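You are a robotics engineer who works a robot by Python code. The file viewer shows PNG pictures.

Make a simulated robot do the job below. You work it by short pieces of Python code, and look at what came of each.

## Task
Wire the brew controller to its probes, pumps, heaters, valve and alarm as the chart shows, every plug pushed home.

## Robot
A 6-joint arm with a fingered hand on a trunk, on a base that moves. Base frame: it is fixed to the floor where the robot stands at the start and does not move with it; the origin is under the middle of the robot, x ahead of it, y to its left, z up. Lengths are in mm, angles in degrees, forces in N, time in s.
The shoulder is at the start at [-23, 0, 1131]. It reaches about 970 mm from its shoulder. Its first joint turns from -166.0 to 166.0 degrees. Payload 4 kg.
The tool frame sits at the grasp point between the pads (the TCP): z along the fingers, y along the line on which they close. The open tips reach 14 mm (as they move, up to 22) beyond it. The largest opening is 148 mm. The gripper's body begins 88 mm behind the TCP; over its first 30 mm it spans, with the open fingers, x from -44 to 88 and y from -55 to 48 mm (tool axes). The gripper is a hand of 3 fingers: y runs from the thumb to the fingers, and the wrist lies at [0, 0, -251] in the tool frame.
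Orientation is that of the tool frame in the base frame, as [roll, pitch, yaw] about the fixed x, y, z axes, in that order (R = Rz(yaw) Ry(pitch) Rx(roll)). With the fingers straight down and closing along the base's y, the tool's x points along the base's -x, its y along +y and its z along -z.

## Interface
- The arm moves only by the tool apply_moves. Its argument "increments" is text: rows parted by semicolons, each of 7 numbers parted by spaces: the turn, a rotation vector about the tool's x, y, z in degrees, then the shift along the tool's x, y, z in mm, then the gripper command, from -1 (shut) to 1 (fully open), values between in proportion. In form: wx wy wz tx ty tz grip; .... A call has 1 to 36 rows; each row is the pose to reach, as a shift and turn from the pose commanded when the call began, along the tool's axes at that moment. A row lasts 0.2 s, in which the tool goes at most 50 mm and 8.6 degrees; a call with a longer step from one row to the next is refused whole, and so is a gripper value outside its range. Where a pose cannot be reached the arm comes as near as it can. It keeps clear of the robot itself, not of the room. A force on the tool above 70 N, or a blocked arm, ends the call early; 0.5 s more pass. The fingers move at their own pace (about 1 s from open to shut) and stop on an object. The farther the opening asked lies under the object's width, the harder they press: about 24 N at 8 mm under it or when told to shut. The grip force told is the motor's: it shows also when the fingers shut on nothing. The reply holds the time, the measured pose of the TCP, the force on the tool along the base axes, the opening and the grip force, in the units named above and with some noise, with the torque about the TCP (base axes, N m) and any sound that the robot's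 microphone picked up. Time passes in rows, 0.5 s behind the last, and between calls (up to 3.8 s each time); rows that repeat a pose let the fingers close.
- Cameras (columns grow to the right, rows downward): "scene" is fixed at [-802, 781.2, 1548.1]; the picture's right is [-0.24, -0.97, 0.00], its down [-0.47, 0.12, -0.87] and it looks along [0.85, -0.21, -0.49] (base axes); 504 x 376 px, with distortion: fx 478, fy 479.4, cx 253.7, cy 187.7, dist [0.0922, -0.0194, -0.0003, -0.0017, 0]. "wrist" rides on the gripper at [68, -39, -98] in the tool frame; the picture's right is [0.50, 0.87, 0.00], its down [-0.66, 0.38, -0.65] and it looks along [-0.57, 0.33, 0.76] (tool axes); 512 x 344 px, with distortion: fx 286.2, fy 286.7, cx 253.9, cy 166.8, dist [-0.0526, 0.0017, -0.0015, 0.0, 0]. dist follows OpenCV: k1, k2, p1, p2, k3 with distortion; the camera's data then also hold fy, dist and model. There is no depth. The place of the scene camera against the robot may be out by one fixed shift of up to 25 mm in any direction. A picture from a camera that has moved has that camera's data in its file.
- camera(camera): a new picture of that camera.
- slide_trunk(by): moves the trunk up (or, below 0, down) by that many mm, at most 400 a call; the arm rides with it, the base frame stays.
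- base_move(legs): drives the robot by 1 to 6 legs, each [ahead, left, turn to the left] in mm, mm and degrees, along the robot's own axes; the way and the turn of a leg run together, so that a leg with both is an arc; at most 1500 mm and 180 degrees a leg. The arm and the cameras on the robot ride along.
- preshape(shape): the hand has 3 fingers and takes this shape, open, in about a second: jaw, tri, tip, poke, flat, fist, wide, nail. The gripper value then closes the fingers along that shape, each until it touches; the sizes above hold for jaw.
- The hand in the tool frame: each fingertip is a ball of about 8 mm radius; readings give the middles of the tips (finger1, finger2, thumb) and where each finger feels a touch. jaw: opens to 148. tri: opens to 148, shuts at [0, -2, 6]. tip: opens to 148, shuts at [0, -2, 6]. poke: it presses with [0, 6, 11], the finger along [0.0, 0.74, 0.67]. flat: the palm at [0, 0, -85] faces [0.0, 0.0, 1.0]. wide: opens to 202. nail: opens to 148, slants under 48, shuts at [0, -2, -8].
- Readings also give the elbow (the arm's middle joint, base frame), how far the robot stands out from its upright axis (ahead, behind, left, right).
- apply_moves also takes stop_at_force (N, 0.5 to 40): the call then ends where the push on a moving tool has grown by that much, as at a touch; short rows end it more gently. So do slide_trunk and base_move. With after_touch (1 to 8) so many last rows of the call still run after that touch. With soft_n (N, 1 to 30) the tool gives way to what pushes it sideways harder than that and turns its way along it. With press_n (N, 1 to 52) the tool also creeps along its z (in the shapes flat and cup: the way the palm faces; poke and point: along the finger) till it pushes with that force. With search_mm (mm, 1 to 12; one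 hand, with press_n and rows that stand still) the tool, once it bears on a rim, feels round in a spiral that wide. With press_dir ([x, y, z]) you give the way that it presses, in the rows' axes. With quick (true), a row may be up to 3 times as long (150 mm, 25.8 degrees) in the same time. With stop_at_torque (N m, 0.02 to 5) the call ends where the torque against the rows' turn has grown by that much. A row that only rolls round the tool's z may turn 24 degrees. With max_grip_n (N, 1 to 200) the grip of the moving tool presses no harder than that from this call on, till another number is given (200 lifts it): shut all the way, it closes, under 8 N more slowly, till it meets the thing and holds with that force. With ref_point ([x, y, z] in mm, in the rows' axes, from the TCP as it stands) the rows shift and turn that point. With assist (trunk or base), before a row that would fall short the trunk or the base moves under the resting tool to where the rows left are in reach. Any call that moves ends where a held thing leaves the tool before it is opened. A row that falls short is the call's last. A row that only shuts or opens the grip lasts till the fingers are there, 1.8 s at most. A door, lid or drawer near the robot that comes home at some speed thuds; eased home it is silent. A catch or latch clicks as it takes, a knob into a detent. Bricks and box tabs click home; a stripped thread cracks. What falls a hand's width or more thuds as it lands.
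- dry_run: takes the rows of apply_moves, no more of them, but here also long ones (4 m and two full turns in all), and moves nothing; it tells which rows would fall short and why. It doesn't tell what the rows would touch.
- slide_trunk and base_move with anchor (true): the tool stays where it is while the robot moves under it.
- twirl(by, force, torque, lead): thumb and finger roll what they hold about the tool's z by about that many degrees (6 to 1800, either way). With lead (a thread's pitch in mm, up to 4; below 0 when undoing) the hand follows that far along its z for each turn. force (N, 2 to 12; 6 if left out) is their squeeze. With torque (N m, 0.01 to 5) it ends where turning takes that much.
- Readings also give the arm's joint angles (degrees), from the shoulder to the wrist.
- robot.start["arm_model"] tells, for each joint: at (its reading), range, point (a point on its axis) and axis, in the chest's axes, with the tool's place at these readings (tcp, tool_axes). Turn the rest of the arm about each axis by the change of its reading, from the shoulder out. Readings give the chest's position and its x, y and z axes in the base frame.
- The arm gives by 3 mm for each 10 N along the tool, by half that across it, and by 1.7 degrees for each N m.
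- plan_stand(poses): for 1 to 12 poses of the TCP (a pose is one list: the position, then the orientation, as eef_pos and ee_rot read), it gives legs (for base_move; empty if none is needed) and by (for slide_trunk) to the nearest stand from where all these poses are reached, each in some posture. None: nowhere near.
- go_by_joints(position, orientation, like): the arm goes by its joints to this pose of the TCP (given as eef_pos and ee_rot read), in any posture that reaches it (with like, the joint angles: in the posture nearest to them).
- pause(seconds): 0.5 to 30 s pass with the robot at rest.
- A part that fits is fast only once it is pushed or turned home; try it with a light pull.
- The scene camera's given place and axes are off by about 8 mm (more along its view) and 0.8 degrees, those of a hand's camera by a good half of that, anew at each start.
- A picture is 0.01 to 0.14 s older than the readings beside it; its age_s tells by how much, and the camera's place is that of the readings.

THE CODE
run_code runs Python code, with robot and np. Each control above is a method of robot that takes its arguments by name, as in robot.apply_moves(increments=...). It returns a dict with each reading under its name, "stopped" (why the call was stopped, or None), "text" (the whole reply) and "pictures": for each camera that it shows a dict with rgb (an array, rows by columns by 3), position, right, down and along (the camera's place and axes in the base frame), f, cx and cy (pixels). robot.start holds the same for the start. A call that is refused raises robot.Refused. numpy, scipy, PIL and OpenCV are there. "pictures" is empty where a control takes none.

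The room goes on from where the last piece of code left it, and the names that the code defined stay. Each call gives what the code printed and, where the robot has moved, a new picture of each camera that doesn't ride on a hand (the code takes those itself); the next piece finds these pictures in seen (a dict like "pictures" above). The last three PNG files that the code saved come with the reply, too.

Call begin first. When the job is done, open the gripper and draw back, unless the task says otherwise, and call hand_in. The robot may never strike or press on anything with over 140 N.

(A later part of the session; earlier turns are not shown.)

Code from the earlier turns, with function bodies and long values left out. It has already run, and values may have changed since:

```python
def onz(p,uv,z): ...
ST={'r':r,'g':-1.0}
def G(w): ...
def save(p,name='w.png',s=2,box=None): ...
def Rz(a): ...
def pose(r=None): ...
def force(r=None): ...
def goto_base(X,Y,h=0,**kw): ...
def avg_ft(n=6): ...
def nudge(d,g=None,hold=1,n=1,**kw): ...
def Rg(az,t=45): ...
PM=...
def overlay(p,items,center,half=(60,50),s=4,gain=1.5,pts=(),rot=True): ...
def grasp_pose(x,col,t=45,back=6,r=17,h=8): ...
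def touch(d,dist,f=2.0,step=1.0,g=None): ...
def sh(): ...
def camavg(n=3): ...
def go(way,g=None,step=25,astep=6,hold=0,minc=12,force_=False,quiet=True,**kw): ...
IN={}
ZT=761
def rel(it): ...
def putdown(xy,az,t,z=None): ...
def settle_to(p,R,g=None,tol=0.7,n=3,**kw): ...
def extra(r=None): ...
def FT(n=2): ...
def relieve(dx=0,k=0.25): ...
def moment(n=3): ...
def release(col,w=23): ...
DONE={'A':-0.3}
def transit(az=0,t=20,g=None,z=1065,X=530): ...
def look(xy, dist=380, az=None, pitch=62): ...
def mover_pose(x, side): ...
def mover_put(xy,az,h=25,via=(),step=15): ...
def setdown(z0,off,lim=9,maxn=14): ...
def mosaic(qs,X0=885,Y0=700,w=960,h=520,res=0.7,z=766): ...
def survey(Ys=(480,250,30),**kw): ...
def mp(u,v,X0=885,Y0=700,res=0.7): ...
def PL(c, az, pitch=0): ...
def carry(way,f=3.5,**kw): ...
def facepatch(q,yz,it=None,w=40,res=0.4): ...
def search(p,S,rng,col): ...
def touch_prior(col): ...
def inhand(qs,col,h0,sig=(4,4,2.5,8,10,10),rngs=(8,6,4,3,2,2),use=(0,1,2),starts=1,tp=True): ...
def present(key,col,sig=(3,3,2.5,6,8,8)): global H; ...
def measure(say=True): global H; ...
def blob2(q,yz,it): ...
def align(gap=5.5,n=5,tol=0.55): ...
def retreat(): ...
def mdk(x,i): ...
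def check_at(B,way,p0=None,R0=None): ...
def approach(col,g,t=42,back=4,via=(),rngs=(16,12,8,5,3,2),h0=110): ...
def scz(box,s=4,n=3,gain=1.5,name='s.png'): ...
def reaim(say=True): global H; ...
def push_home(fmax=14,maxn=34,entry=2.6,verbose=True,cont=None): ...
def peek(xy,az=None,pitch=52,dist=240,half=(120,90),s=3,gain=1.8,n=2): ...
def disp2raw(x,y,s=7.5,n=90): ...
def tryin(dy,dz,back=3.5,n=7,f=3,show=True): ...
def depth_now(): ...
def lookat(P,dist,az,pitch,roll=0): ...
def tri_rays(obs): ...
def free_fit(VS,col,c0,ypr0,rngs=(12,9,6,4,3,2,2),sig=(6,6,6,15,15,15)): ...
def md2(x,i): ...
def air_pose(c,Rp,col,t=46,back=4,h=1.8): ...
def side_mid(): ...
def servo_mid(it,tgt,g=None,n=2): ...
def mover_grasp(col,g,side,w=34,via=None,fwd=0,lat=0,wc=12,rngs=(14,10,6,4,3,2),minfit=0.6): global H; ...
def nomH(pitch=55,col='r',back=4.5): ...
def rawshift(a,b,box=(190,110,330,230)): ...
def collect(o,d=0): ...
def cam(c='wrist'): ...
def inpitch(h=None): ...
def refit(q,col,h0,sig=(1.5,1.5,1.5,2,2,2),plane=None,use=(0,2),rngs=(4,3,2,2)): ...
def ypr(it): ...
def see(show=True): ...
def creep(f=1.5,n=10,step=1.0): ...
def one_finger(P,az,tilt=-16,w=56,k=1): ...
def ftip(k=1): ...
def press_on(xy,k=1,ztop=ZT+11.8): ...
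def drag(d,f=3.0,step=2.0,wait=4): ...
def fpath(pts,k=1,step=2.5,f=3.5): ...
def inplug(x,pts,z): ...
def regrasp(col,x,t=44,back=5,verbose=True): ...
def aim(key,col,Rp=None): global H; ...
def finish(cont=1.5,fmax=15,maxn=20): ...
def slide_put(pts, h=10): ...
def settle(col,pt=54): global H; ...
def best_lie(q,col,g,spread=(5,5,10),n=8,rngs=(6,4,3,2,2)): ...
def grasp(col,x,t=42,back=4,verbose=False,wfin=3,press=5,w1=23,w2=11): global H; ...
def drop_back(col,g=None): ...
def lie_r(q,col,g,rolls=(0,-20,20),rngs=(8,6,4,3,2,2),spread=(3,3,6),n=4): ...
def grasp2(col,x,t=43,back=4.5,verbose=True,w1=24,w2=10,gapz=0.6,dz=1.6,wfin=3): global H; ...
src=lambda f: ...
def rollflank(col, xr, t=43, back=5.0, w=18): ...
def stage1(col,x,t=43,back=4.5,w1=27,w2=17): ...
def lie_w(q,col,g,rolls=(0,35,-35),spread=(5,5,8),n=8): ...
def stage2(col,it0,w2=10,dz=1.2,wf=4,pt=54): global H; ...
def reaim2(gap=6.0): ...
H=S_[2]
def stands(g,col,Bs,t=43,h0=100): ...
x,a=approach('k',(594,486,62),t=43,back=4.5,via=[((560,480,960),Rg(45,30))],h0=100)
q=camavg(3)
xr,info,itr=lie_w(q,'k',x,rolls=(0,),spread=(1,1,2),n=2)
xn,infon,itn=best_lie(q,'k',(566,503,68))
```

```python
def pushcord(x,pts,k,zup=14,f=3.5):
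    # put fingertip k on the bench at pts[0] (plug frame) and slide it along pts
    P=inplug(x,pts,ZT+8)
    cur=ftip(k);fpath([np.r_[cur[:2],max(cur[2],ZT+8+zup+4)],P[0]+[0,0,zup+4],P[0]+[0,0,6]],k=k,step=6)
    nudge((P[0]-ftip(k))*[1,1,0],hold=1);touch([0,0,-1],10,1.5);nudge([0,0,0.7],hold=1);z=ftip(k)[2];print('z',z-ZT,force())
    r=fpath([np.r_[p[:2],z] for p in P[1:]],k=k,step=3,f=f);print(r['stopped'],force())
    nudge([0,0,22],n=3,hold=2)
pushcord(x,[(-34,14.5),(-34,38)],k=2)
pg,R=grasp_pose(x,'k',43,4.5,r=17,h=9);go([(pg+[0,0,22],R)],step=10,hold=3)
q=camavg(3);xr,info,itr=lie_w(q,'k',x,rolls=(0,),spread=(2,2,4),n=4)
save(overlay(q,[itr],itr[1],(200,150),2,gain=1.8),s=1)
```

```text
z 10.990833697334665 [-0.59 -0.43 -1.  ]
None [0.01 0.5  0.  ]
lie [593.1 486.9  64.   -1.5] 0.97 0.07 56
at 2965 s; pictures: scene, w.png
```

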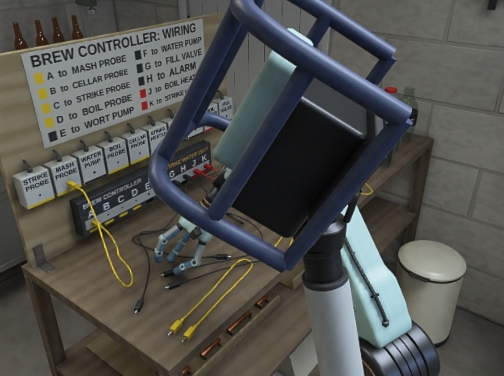

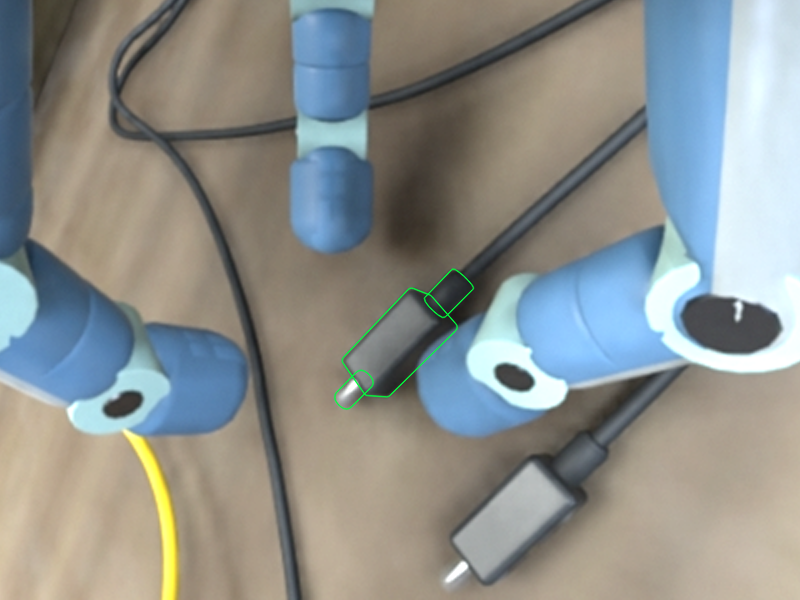

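```python
it0=stage1('k',xr,w1=25);a=stage2('k',it0);save(a,s=1.2)
```

```text
tips [array([10.7, -1.4, 21.3]), array([-10.1, -18.4,   1.5]), array([-10.2,  17. ,   1.4])] touch [None, None, array([-7.6, 15.7, -8.9])] F [-0.79 -0.53  0.7 ] w 25.1 0.0
  tips [array([ 5. , -1.3, 18.6]), array([ -8.9, -13.9,   4. ]), array([-9.2, 12.1,  5.1])] touch [None, array([-8.7, -8.1,  3.9]), array([-9.4,  5.4,  3.7])] F [ 0.08 -0.24  1.17] w 18.5 2.6
  tips [array([-8. , -0.3, 14.6]), array([ -8.2, -12.5,   6.7]), array([-8.4, 10.6,  5.2])] touch [array([-6.8, -0.6,  6.2]), array([-7.6, -6.6,  5.8]), array([-8.2,  5.8,  5.2])] F [ 0.16 -0.44  3.59] w 14.1 13.6
  tips [array([-7.3, -0.5, 30.4]), array([ -9., -12.,  23.]), array([-8.7, 11.6, 21.3])] touch [None, array([-9.1, -5.7, 21.6]), array([-9.1,  5.6, 21.9])] F [-0.04 -0.08 -0.26] w 13.3 10.0
p [590.24 480.03 797.  ] F [-0.06  0.11 -0.18] w 8.2 11.0 [[-8.3, -1.9, -5.2], [-5.0, 10.4, 4.1], [-0.3, -9.1, 4.3]] [None, [-5.0, 5.2, 10.7], [-1.9, -4.9, 4.1]] {}
shut fully
pitch 49.7 [  4.8   0.1  -0.2 -22.   -1.7  -9.5] 0.86 34
  tips [array([-32.1,  -6.6,  -2.2]), array([-12.2,  -8.5,   4.2]), array([-17. ,   1.5,   2.2])] touch [None, None, None] F [-0.09  0.34 -0.13] w 0.0 23.6
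at 2982 s; pictures: scene, w.png
```

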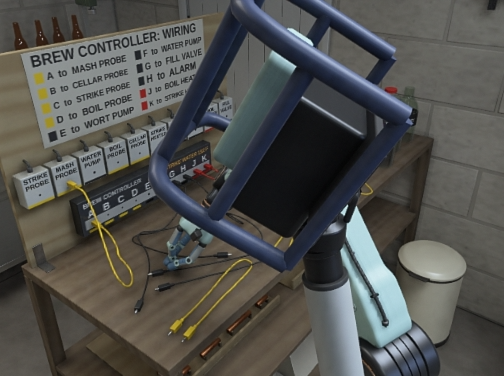

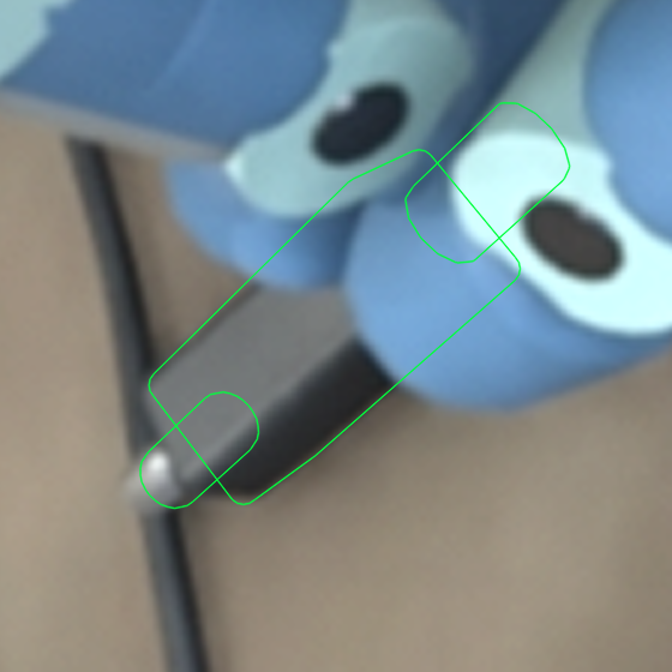

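```python
nudge([0,0,12],n=2,hold=0);nudge([0,0,0],g=G(50),hold=4)
q=camavg(3);xr,info,itr=lie_w(q,'k',(603,505,55),rolls=(0,),spread=(8,8,10),n=16)
save(overlay(q,[itr],itr[1],(200,150),2,gain=1.8),s=1)
```

```text
lie [617.5 505.3  57.3  -1.8] 0.93 0.03 54
at 2987 s; pictures: scene, w.png
```

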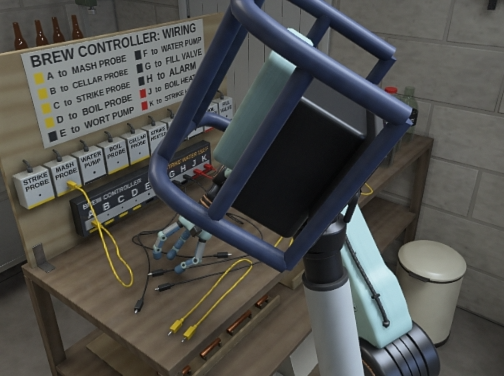

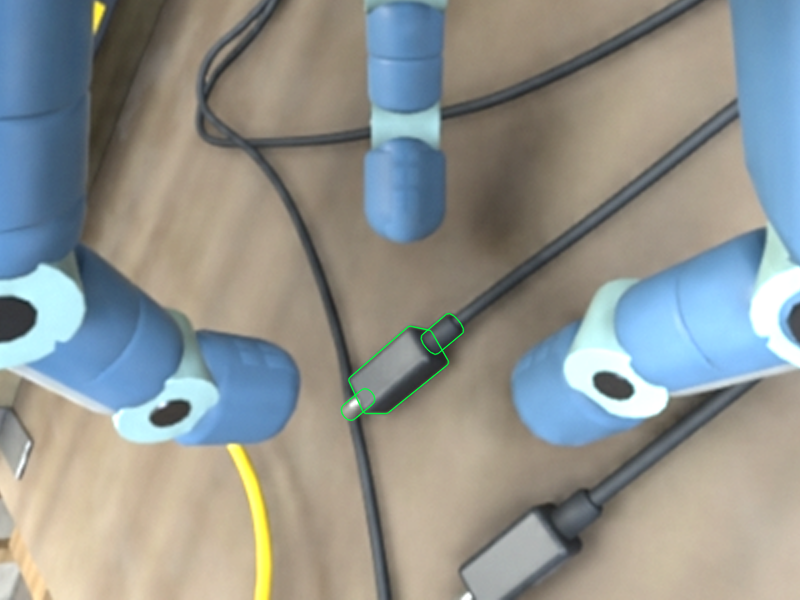

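```python
def stage1(col,x,t=42,back=4.5,w1=26,wm=20.5,w2=None,press=4.5):
    m=PM[col];dw=(m['W']-12.3)*1.155
    it0=(m,np.array([x[0],x[1],ZT+m['H']/2]),Rz(x[2]))
    pg,R=grasp_pose(x,col,t,back,r=17+dw/2,h=9)
    go([(pg+[0,0,12],R)],g=G(w1+dw),step=6,astep=3,hold=3,stop_at_force=3)
    e=pg-camavg(1)['tcp'];e[2]=0
    if np.linalg.norm(e)>0.8: nudge(e,hold=2)
    touch([0,0,-1],16,2.0);rel(it0)
    if side_mid()[2]>ZT+11.5: raise RuntimeError('tips did not reach the bench')
    nudge([0,0,0],g=G(wm+dw),hold=2)
    for i in range(7):
        f=force()[2]
        if f>press-1: break
        nudge([0,0,-min(1.2,max(0.5,(press-f)/3))],hold=2)
    rel(it0)
    if w2: nudge([0,0,-0.8],g=G(w2+dw),hold=3);rel(it0)
    return it0
def stage2(col,it0,w2=10,dz=0.8,wf=4,pt=54):
    global H
    dw=(PM[col]['W']-12.3)*1.155
    nudge([0,0,-dz],g=G(w2+dw),hold=4);rel(it0)
    p,Rm=pose();H=(Rm.T@(it0[1]-p),Rm.T@it0[2])
    nudge([0,0,10],n=4,hold=2);rel(it0);r=ST['r']
    if r['grip_width']<13.9+dw and (r['grip_force']<13 or (r.get('touch') or [None])[0] is None): print('WEAK');return None
    nudge([0,0,0],g=G(wf+dw),hold=5);sh();r=ST['r']
    if r['grip_width']<10+dw: print('WEAK2');return None
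    nudge([0,0,8],n=2,hold=2)
    return settle(col,pt)
it0=stage1('k',xr);a=stage2('k',it0)
if a is not None: save(a,s=1.2)
```

```text
tips [array([12.6, -1. , 23.2]), array([-11.1, -17.4,   2.2]), array([-10.4,  18. ,   1.5])] touch [None, None, array([-9.5, 17.4, -7.8])] F [ 0.09  0.44 -0.7 ] w 26.4 0.0
  tips [array([10.9,  0.8, 20.7]), array([-10.1, -15.3,   1.9]), array([-8.8, 16. ,  2.9])] touch [None, None, array([-7.4, 13.9, -7.7])] F [-0.79  0.32  5.32] w 19.1 0.1
  tips [array([-6.4,  1.6, 13. ]), array([ -8.4, -12.7,   4.3]), array([-8.1, 11.3,  4.6])] touch [array([-3. ,  0. ,  5.4]), array([-7.8, -7.6,  5.2]), array([-8.7,  5.9,  4.2])] F [-0.45 -0.49  3.  ] w 16.3 18.1
  tips [array([-0.7, -0.9, 22.6]), array([ -6.6, -14.2,  13.5]), array([-8. , 11.4, 12.6])] touch [None, array([-6. , -7.3, 13.2]), array([-7.2,  6.4, 12.9])] F [ 0.01 -0.35 -0.14] w 17.3 8.5
p [615.72 500.55 787.  ] F [ 0.08 -0.06 -0.16] w 16.7 16.5 [[0.5, 1.4, -2.1], [-11.0, 6.9, 3.3], [0.1, -13.5, 4.4]] [[-2.8, 0.1, 5.7], [-7.7, 3.2, 3.8], [-2.1, -9.4, 3.9]] {}
pitch 52.0 [-0.2  0.4 -0.5  0.6 -2.  -1.1] 0.61 27
  tips [array([-9. , -1.4, 13.3]), array([ -9.9, -13. ,   5. ]), array([-9.8, 10.2,  3.6])] touch [array([-5.6, -2.6,  6.8]), array([-9.1, -8.3,  4.5]), array([-9.5,  5. ,  3.6])] F [-0.05 -0.16  0.03] w 15.4 16.7
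at 3004 s; pictures: scene, w.png
```

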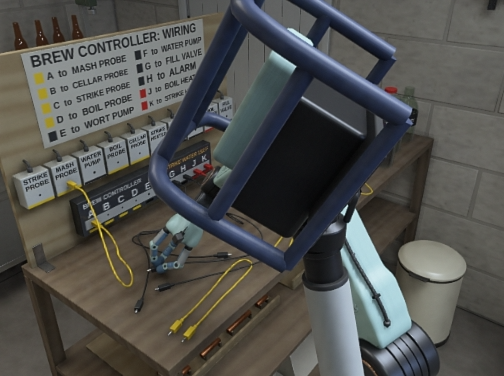

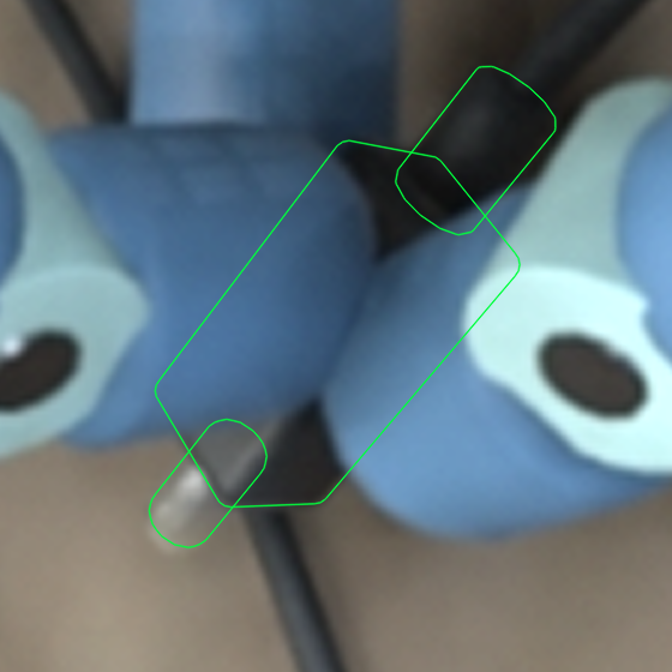

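```python
carry([PL((625,490,815),50,15),PL((665,430,825),25,20)],quiet=False);sh()
carry([PL((710,360,832),5,15),PL((745,328,842),0,5)],quiet=False);sh()
q=camavg(3);H,info,it=inhand(q,'k',H,sig=(2,1.5,1.5,4,4,4),rngs=(5,4,3,2,2),starts=3);print(info['x'].round(1),info['inl'],inpitch());rel(it)
save(overlay(q,[it],q['tcp'],(256,172),2,gain=1.8),s=1)
```

```text
{'air': 671, 'amber': 809, 'stout': 921, 'pale': 710, 'wheat': 607, 'panel': 168, 'table': 45, 'lim': 51, 'j6': 42, 'err': np.float64(0.0), 'q': array([16., 16., 89., 37., 42., -5.])}
p [662.38 429.49 839.2 ] F [ 0.2 -0.4 -0.3] w 16.9 16.7 [[3.0, 0.9, -1.4], [-11.0, 6.9, 3.3], [0.1, -13.5, 4.4]] [[-2.9, 0.6, 6.7], [-8.2, 2.6, 3.3], [-2.1, -9.1, 4.0]] {}
{'air': 637, 'amber': 775, 'stout': 887, 'pale': 673, 'wheat': 571, 'panel': 105, 'table': 77, 'lim': 58, 'j6': 22, 'err': np.float64(0.1), 'q': array([20., 22., 85., 52., 23., -1.])}
p [737.47 325.35 850.3 ] F [-1.02 -0.35 -1.  ] w 16.6 16.9 [[3.0, 0.9, -1.4], [-11.0, 6.9, 3.3], [0.1, -13.5, 4.4]] [[-3.3, 1.9, 5.0], [-7.5, 3.2, 3.6], [-1.9, -8.6, 4.0]] {}
[ 0.3 -0.   0.3  0.8 -0.8  0. ] 0.75 51.11309110019887
  tips [array([-7.2,  0.3, 13.8]), array([ -9. , -12.2,   4.1]), array([-9. , 11. ,  2.4])] touch [array([-5.2, -3.9,  6.1]), array([-8.1, -7.2,  4.7]), array([-8.7,  5.8,  3.3])] F [-1.02 -0.35 -1.  ] w 16.6 16.9
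at 3015 s; pictures: scene, w.png
```

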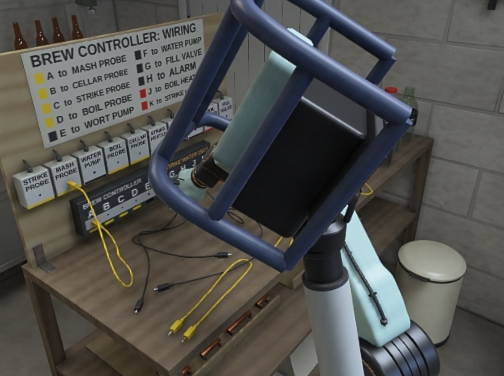

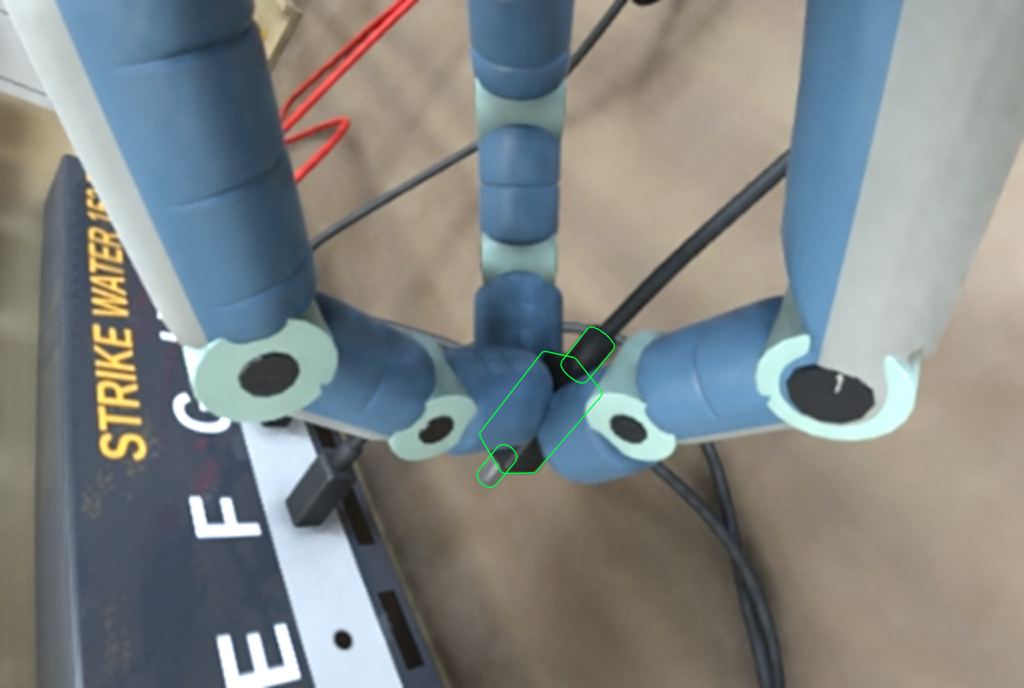

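```python
carry([PL((780,321,840),0,0)]);a=aim('E','k');b_=creep();sh();save(np.vstack([np.pad(a,((0,0),(0,b_.shape[1]-a.shape[1]),(0,0))),b_]),s=1)
```

```text
refit [-0.3  0.1  0.2  0.4 -0.1  0.4] 1.0 pitch 51.0
hole [321.41 827.88] map [320.52 827.06]
hole [321.37 828.69] tip->hole [8.27 0.63 0.47]
hole [320.87 829.25] tip->hole [6.71 0.05 0.78]
hole [320.39 828.71] tip->hole [ 6.23 -0.06 -0.3 ]
steps 9 F [-2.08 -0.44 -0.11] model tip [852.63 320.86 829.01]
p [821.99 320.93 839.5 ] F [-1.92 -0.17 -0.19] w 15.8 11.3 [[2.0, 0.1, -1.4], [-11.0, 6.9, 3.3], [0.1, -13.5, 4.4]] [None, [-8.1, 2.6, 3.7], [-1.5, -8.9, 4.1]] {}
at 3038 s; pictures: scene, w.png
```

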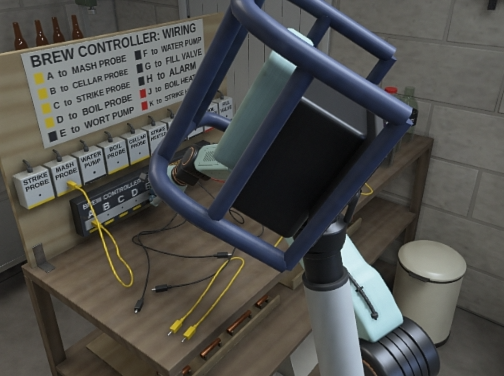

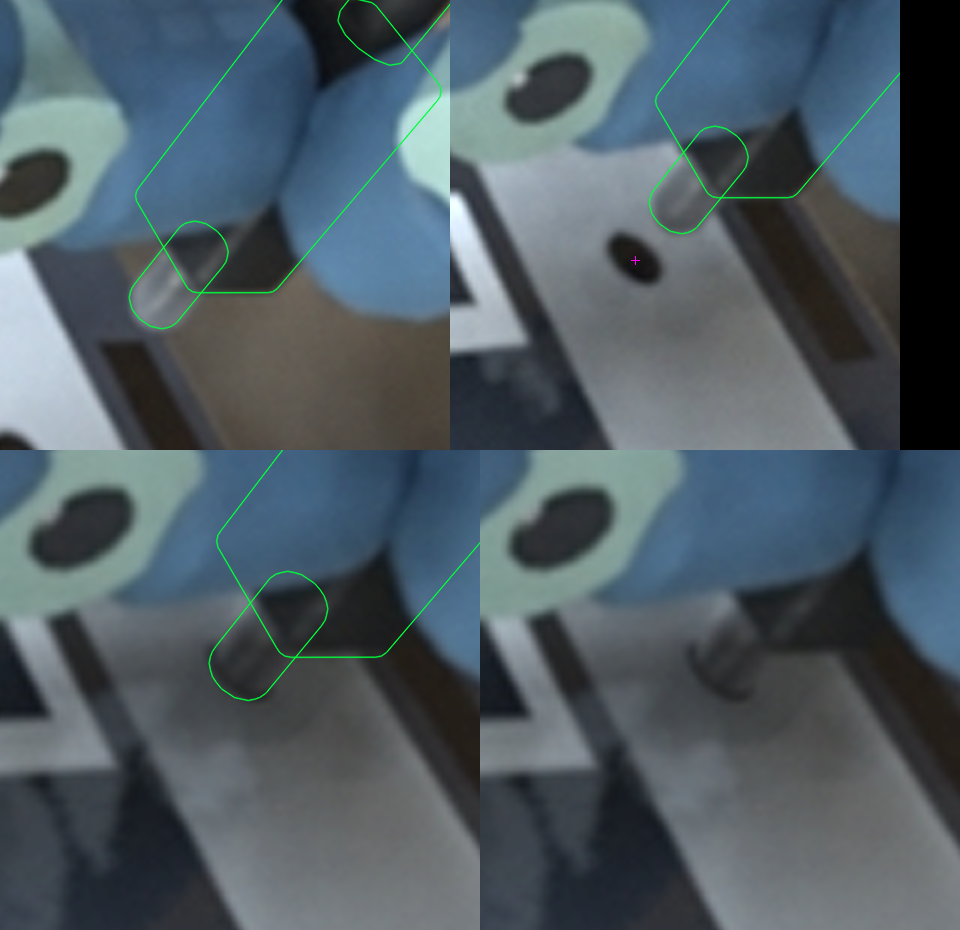

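```python
for i in range(4):
    nudge([1.3,0,0],hold=1);F_,T_=avg_ft(2);print(pose()[0].round(1),F_.round(1),ST['r']['grip_width'],ST['r']['grip_force'],ST['r'].get('touch'))
print(depth_now());save(overlay(IN['q2'],[IN['it2']],IN['it2'][1],(55,55),6,gain=2),s=1)
```

```text
[824.  321.  840.2] [-2.4 -0.4  0.9] 16.2 24.3 [[-3.1, -0.5, 4.5], [-9.0, 3.2, 3.9], [-1.2, -8.4, 4.4]]
[824.3 320.8 840.1] [-3.6 -0.4  1.2] 15.8 23.6 [[-3.0, -1.1, 4.7], [-7.9, 3.5, 3.7], [-2.0, -8.0, 4.1]]
[824.  321.1 840.3] [-4.4  0.   1. ] 16.6 23.9 [[-2.6, -1.5, 4.8], [-9.3, 2.3, 4.1], [-1.7, -8.7, 3.7]]
[825.9 320.2 840.1] [-6.2 -0.6  1.1] 16.4 24.1 [[-3.3, -2.0, 5.8], [-9.5, 2.6, 3.8], [-1.9, -8.4, 3.5]]
(np.float64(5.399374418312277), 1.0)
at 3046 s; pictures: scene, w.png
```

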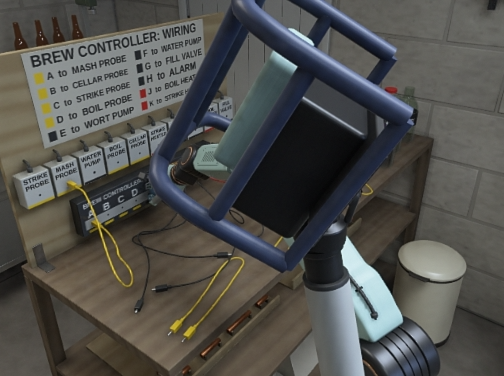

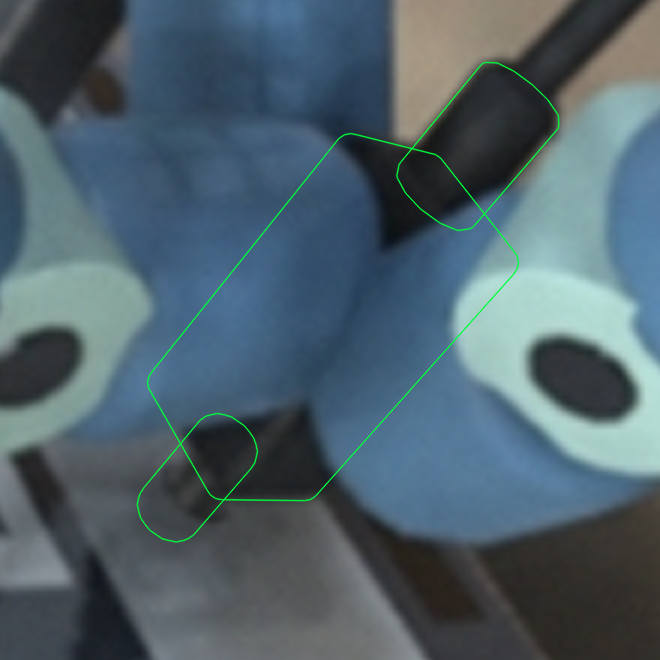

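```python
finish(4.5,fmax=14);print(IN['ok'])
```

```text
5.3 F[-8.1  0.1  1.5] M[-22. -17.] 
 6.2 F[-10.   -0.3   2.1] M[-21. -22.] 
 8.0 F[-8.  -0.7  2.3] M[-6. -2.] 
 9.0 F[-8.3 -1.   2.5] M[14. 23.] 
 9.5 F[-9.4 -1.1  2.8] M[-11.  24.] 
11.7 F[-12.   -1.    3.6] M[24. 34.]  gap -0.3 (1.00)
11.9 F[-13.5  -1.3   2.1] M[-42.  46.]  gap -0.3 (1.00)
gap -0.36035744674938996 1.0 [-1.7  0.1 -0.2] [-13.54  -1.4    2.21]
opened [ 0.12 -0.14  0.72] None
gap -0.9 [320.3  828.01   0.68  -2.08  -3.87] hole [320.86 829.43] 6.7 0.97 0.07 0.59
True
at 3066 s; pictures: scene, w.png
```

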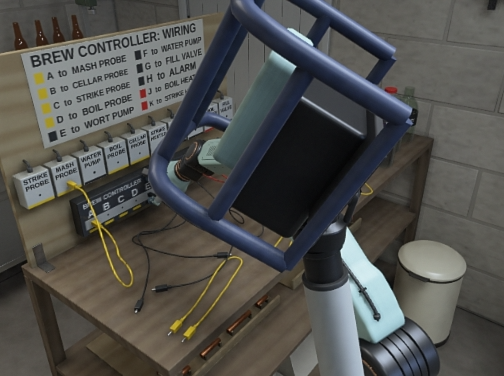

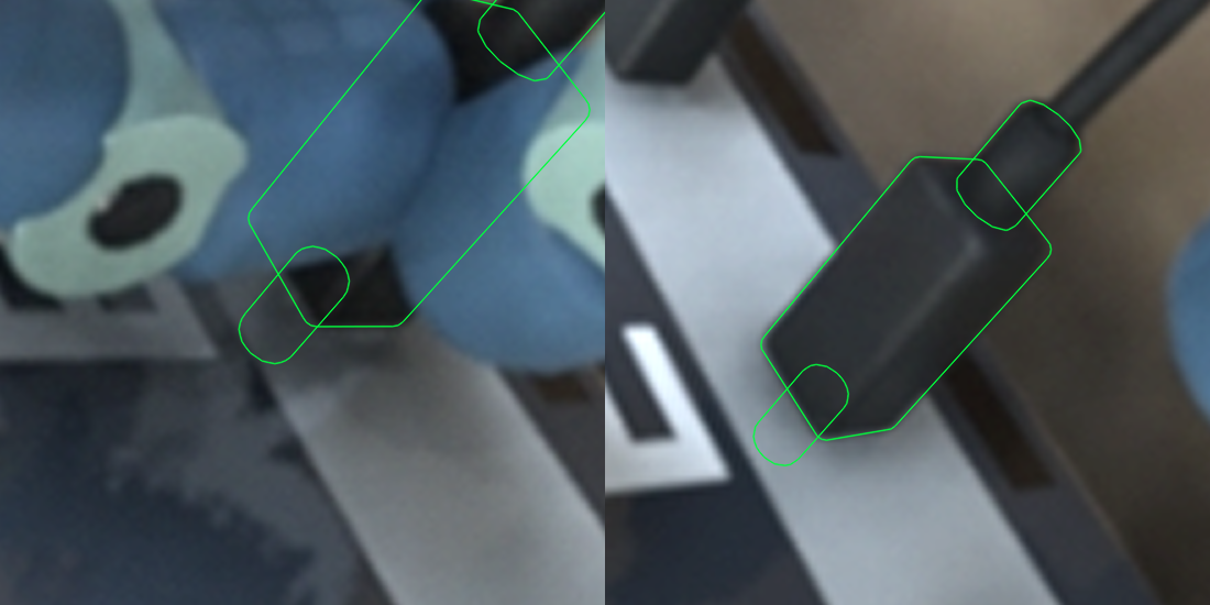

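```python
retreat();goto_base(30,300);qs=survey(Ys=(520,300,80))
```

```text
base [ 27.22 296.3    0.15]
at 3081 s; pictures: scene, o.png
```

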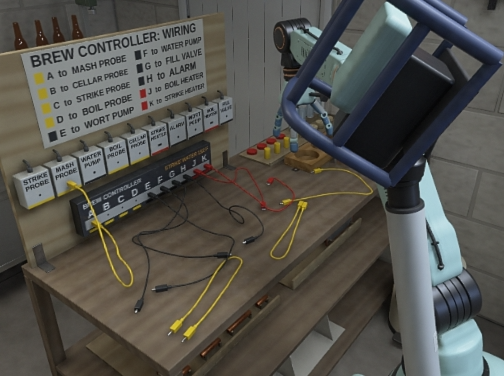

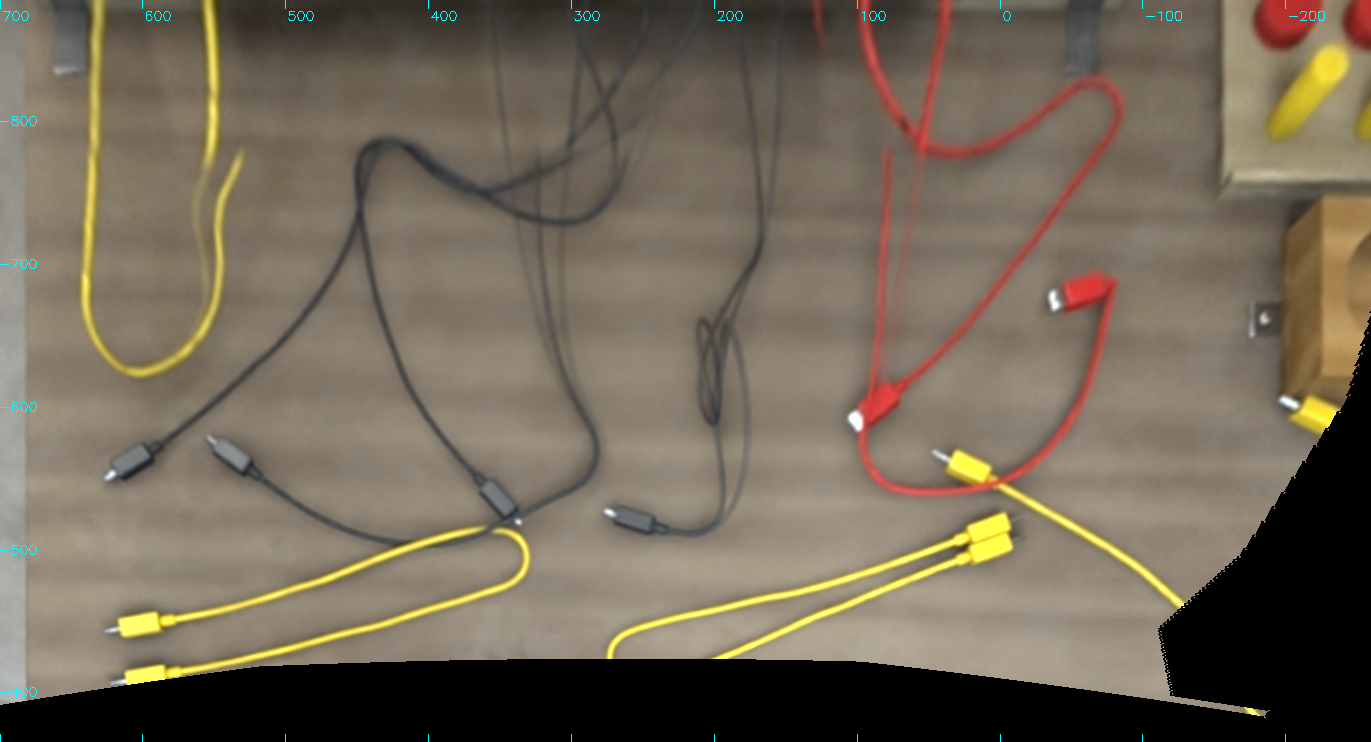

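```python
q,a=peek((760,330),az=10,pitch=40,dist=250,half=(200,130),s=3,gain=1.8,n=3);save(a,s=1)
scz((110,165,270,300),s=6)
```

```text
at 3095 s; pictures: scene, w.png, s.png
```

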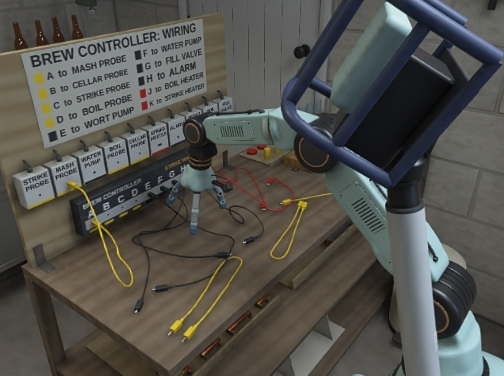

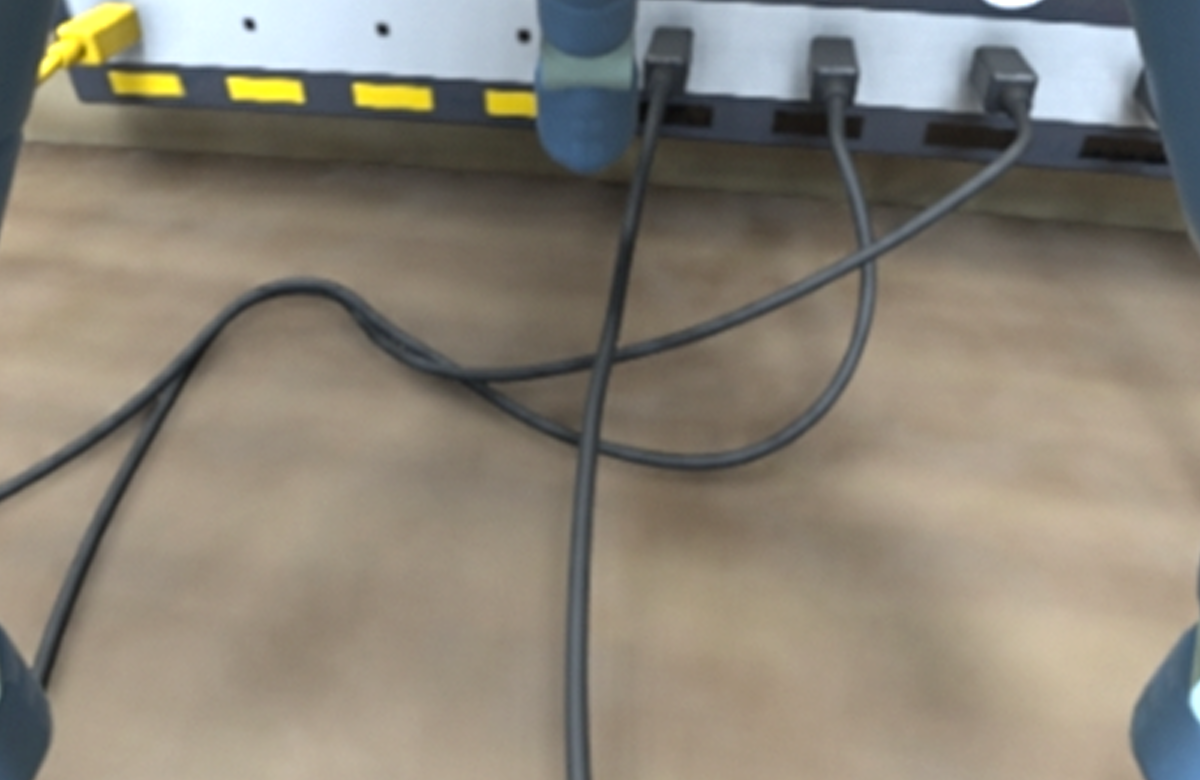

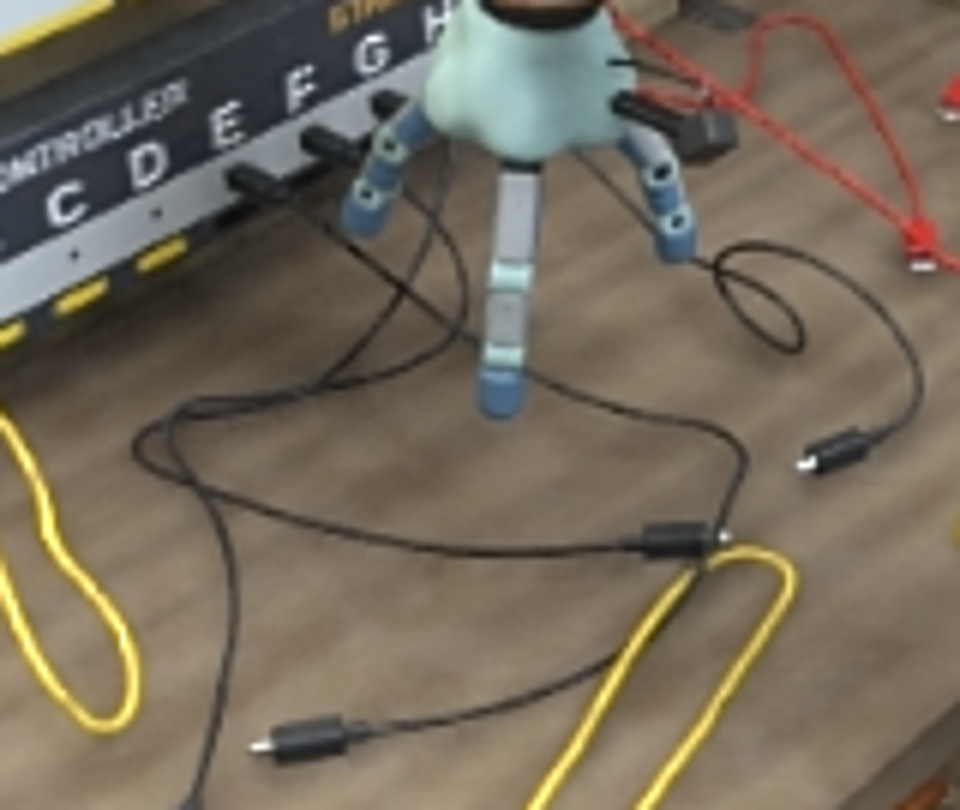

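```python
go([((560,300,1010),Rg(0,15))],g=G(70),step=35)
def stands2(g,col,Bs,azs,t=43,h0=80):
  for az in azs:
    pg,R=grasp_pose((g[0],g[1],az),col,t,4.5,r=17,h=9)
    for B in Bs:
        way=[((pg[0],(B[1]+pg[1])/2,960),Rg(az*0.4,10)),((pg[0],pg[1],920),Rg(az*0.8,15)),(pg+[0,0,h0],R),(pg,R)]
        w=check_at(B,way);print(az,B,w)
stands2((536,352),'k',[(108,600),(108,450),(108,300),(108,150),(60,650)],[-140,220])
```

```text
-140 (108, 600) {'panel': 112, 'table': 11, 'lim': -23, 'j6': 70, 'err': np.float64(0.3), 'q': array([ 14.,  30.,  79., -30.,  86., 196.])}
-140 (108, 450) {'panel': 112, 'table': 11, 'lim': -37, 'j6': 70, 'err': np.float64(0.3), 'q': array([ -1.,  27.,  84., -25.,  91., 209.])}
-140 (108, 300) {'panel': 112, 'table': 11, 'lim': -49, 'j6': 71, 'err': np.float64(0.0), 'q': array([-17.,  31.,  77., -19.,  99., 222.])}
-140 (108, 150) {'panel': 112, 'table': 11, 'lim': -60, 'j6': 71, 'err': np.float64(0.0), 'q': array([-30.,  42.,  58., -13., 110., 232.])}
-140 (60, 650) {'panel': 112, 'table': 11, 'lim': -16, 'j6': 71, 'err': np.float64(0.0), 'q': array([ 18.,  40.,  60., -31.,  92., 188.])}
220 (108, 600) {'panel': 112, 'table': 11, 'lim': 2, 'j6': 71, 'err': np.float64(0.0), 'q': array([  14.,   30.,   79.,  -30.,   86., -164.])}
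220 (108, 450) {'panel': 112, 'table': 11, 'lim': 14, 'j6': 71, 'err': np.float64(0.0), 'q': array([  -1.,   27.,   84.,  -25.,   91., -151.])}
220 (108, 300) {'panel': 112, 'table': 11, 'lim': 6, 'j6': 71, 'err': np.float64(0.3), 'q': array([ -17.,   31.,   77.,  -19.,   99., -138.])}
220 (108, 150) {'panel': 112, 'table': 11, 'lim': -5, 'j6': 71, 'err': np.float64(0.3), 'q': array([ -30.,   42.,   58.,  -13.,  110., -128.])}
220 (60, 650) {'panel': 112, 'table': 11, 'lim': -5, 'j6': 72, 'err': np.float64(0.0), 'q': array([  18.,   40.,   60.,  -31.,   92., -172.])}
at 3100 s; pictures: scene
```

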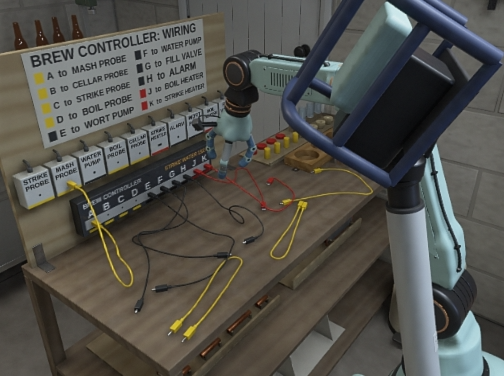

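```python
stands((520,258,76),'k',[(67,367),(40,367),(30,200),(60,10)])
```

```text
(67, 367) {'panel': 238, 'table': 11, 'lim': 29, 'j6': 64, 'err': np.float64(0.0), 'q': array([ 36.,  21., 100.,  49.,  76., -78.])}
(40, 367) {'panel': 261, 'table': 11, 'lim': 28, 'j6': 64, 'err': np.float64(0.0), 'q': array([ 34.,  24.,  95.,  49.,  76., -75.])}
(30, 200) {'panel': 270, 'table': 11, 'lim': 39, 'j6': 60, 'err': np.float64(0.0), 'q': array([ 16.,  15., 108.,  56.,  61., -68.])}
(60, 10) {'panel': 244, 'table': 11, 'lim': 31, 'j6': 40, 'err': np.float64(0.0), 'q': array([-10.,  10., 116.,  65.,  41., -58.])}
at 3100 s; pictures: none, as the robot has not moved
```

```python
goto_base(67,367)
x,a=approach('k',(520,258,76),t=42,back=4.5,via=[((520,280,960),Rg(45,25))],h0=100)
q=camavg(3);xr,info,itr=lie_w(q,'k',x,rolls=(0,30,-30),spread=(1,1,2),n=2)
save(np.hstack([a,overlay(q,[itr],itr[1],(72,63),4,gain=1.8)]),s=1)
```

```text
base [ 65.17 368.15   0.15]
far [522.16 256.63  72.87] 1.0 0.19
Traceback (most recent call last):
  File "code128", line 11, in approach
    q=camavg(2);x,info,it=lie(q,col,x,(6,4,3,2));print('near',x,info['inl'],info['mad'])
                          ~~~^^^^^^^^^^^^^^^^^^^
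  File "code58", line 5, in lie
    x,info=fit([p],col,g,md,rngs=rngs,use=(0,2));return x,info,md(x,0)
           ~~~^^^^^^^^^^^^^^^^^^^^^^^^^^^^^^^^^^
  File "code57", line 96, in fit
    s=least_squares(f,x,diff_step=None,x_scale=1.0,max_nfev=15);x=s.x
  File "code57", line 93, in f
    r=np.concatenate(r);sc=max(0.4,rng*0.25)
ValueError: need at least one array to concatenate
at 3107 s; pictures: scene
```

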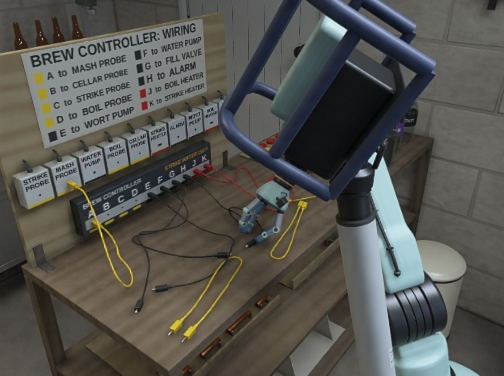

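```python
sh();q=camavg(3);save(overlay(q,[(PM['k'],np.array([522.2,256.6,767]),Rz(73))],q['tcp'],(256,172),2,gain=1.8),s=1)
```

```text
p [520.01 250.85 794.4 ] F [-0.13 -0.07  0.12] w 41.6 0.1 [[25.1, 13.8, 6.0], [-25.1, 15.1, 6.3], [0.5, -28.8, 5.3]] None {}
at 3107 s; pictures: w.png
```

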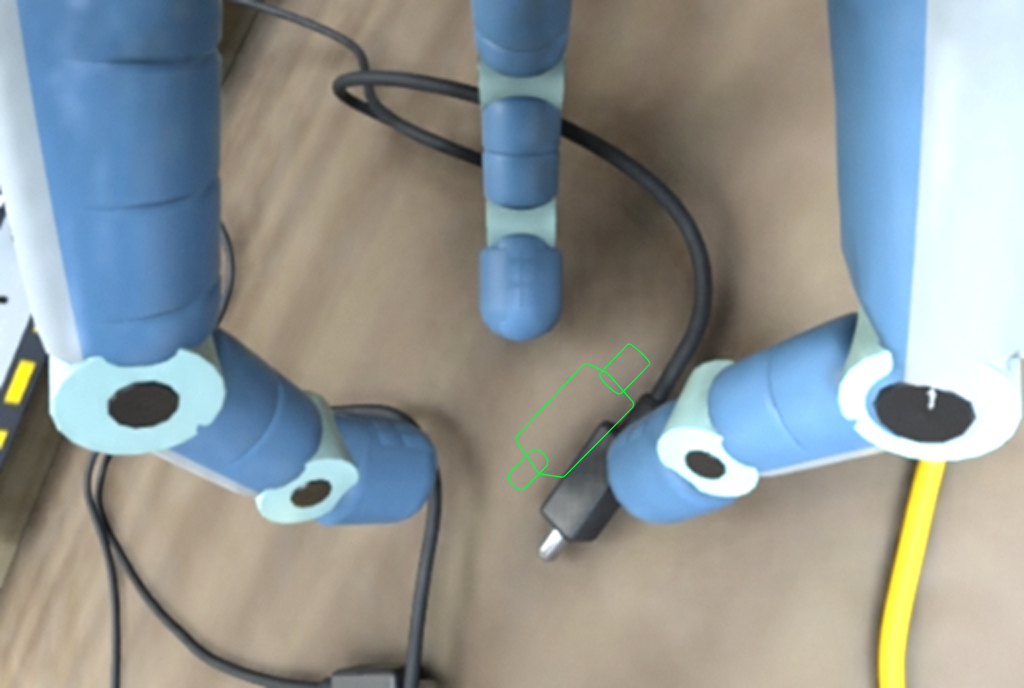

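```python
def guess(q,uvdisp,s=2,z=ZT+6): return onz(q,np.array([512-uvdisp[0]/s-0.5,344-uvdisp[1]/s-0.5]),z)
t_=guess(q,(548,550));b0=guess(q,(655,405));d=(t_-b0);az=np.degrees(np.arctan2(d[1],d[0]));c=(t_+b0)/2;print(c,az)
pg,R=grasp_pose((c[0],c[1],az),'k',42,4.5,r=17,h=9);go([(pg+[0,0,22],R)],step=8,astep=4,hold=3,stop_at_force=3)
q=camavg(3);xr,info,itr=lie_w(q,'k',(c[0],c[1],az),rolls=(0,30,-30),n=5)
save(overlay(q,[itr],q['tcp'],(256,172),2,gain=1.8),s=1)
```

```text
[508.41 264.55 767.  ] 82.22440369268861
lie [499.6 271.3  88.8  87.5] 1.0 0.03 49
at 3109 s; pictures: scene, w.png
```

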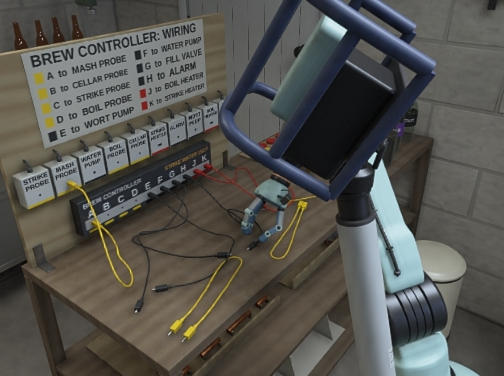

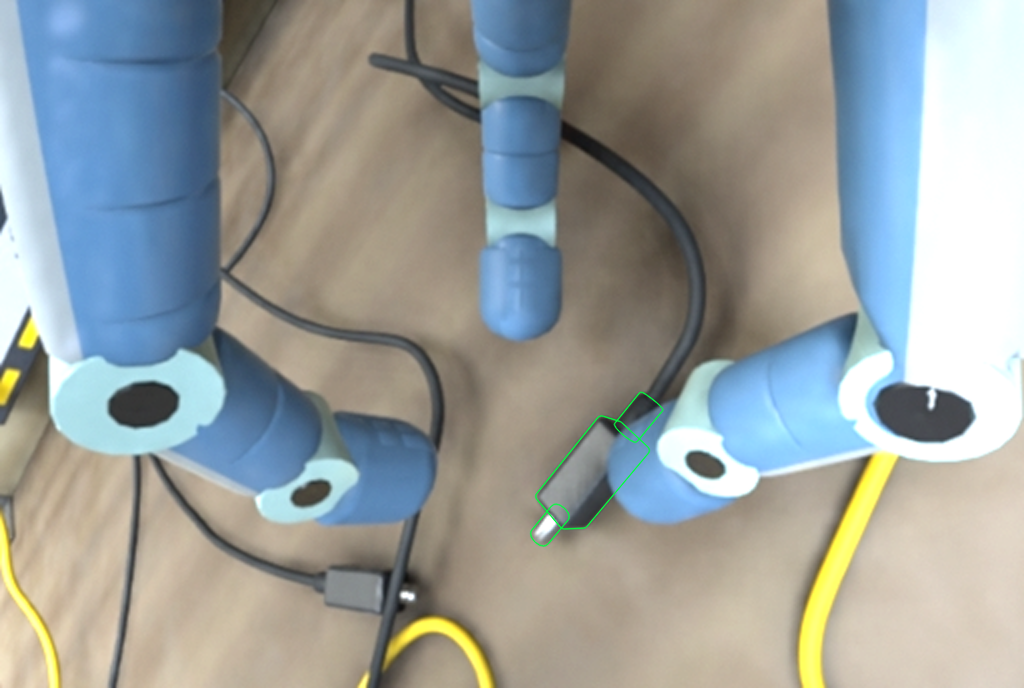

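```python
ims=[]
for h,w in ((22,34),(14,32),(13,30)):
    pg,R=grasp_pose(xr,'k',42,4.5,r=17,h=9);go([(pg+[0,0,h],R)],g=G(w),step=5,astep=3,hold=3,stop_at_force=3)
    q=camavg(2)
    try: xr,info,itr=lie_w(q,'k',xr[:3]+[-3,2,3],rolls=(0,),n=8)
    except Exception as e: print(e)
    ims.append(overlay(q,[itr],q['tcp'],(130,140),2,gain=1.8));print(ST['r'].get('touch'))
save(np.hstack(ims),s=1)
```

```text
lie [499.8 271.7  88.9  -6.1] 0.94 0.04 46
None
lie [498.4 271.4  88.9  -5.5] 0.95 0.09 58
None
lie [499.6 271.6  89.   -7.3] 0.96 0.07 55
None
at 3113 s; pictures: scene, w.png
```

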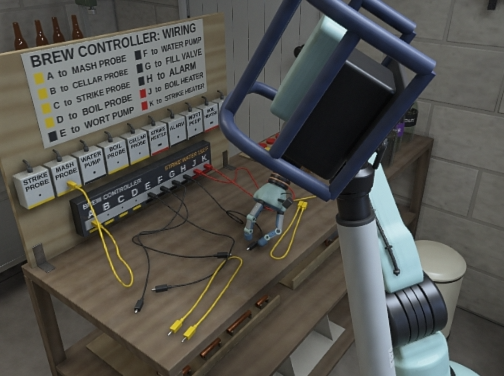

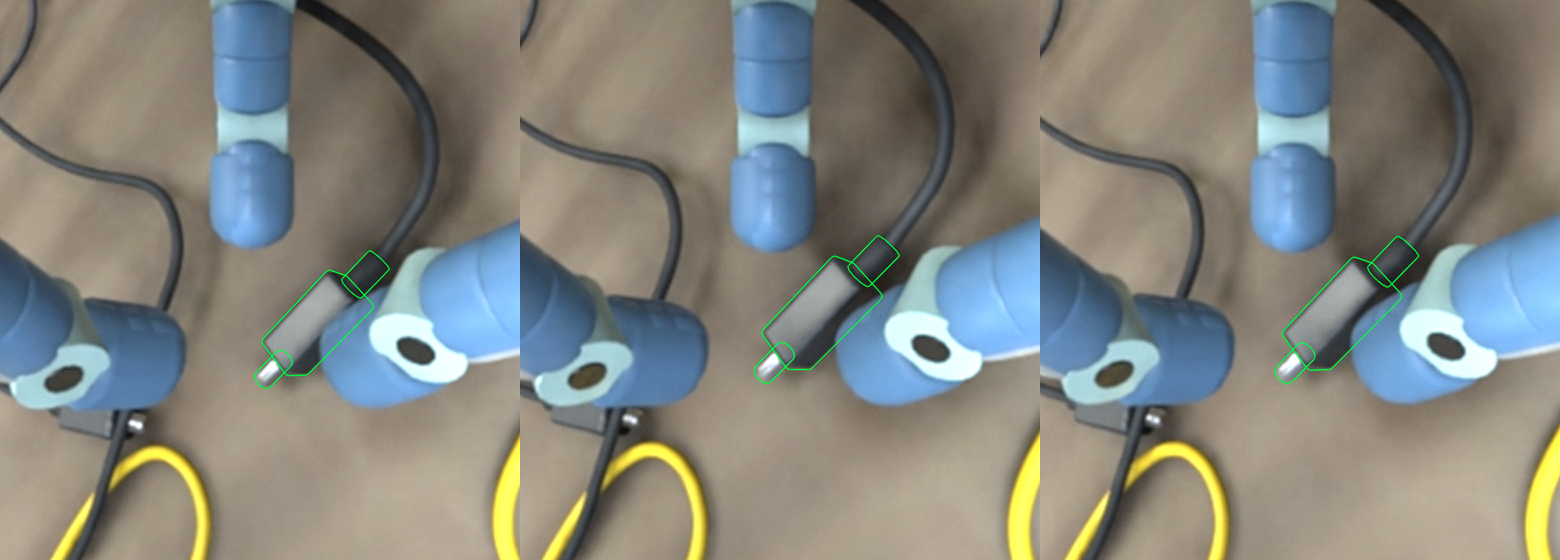

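```python
it0=stage1('k',xr,t=41);q=camavg(2);a0=overlay(q,[it0],it0[1],(56,56),5,gain=1.8);a=stage2('k',it0)
save(a0 if a is None else np.hstack([a0,a]),s=1)
```

```text
tips [array([11.9, -0.8, 25.1]), array([-11.6, -19.1,   4.1]), array([-11.6,  18.4,   3.5])] touch [None, None, array([-9. , 17.1, -7. ])] F [-0.38 -0.34  0.7 ] w 25.8 0.0
  tips [array([ 8.3,  1.6, 19.8]), array([-13. , -14.6,   1.3]), array([-12.8,  16.1,   3.3])] touch [None, None, array([-10. ,  15. ,  -7.4])] F [-0.63  0.58  4.78] w 19.9 0.1
  tips [array([-2.4,  0.5, 13.1]), array([ -9. , -12.2,   3.5]), array([-10. ,  10.4,   2.6])] touch [array([ 2.5, -0.7,  6.3]), array([-9. , -6.7,  4.3]), array([-8.4,  4.9,  3.7])] F [-0.22 -0.27  4.3 ] w 12.9 7.5
  tips [array([ 3.3, -0.8, 22.8]), array([ -8.8, -14. ,  11.5]), array([-9.1, 11.7, 11.3])] touch [None, array([-8.6, -6.7, 11. ]), array([-8.6,  4.9, 11.6])] F [0.15 0.11 0.12] w 10.2 0.9
WEAK
at 3125 s; pictures: scene, w.png
```

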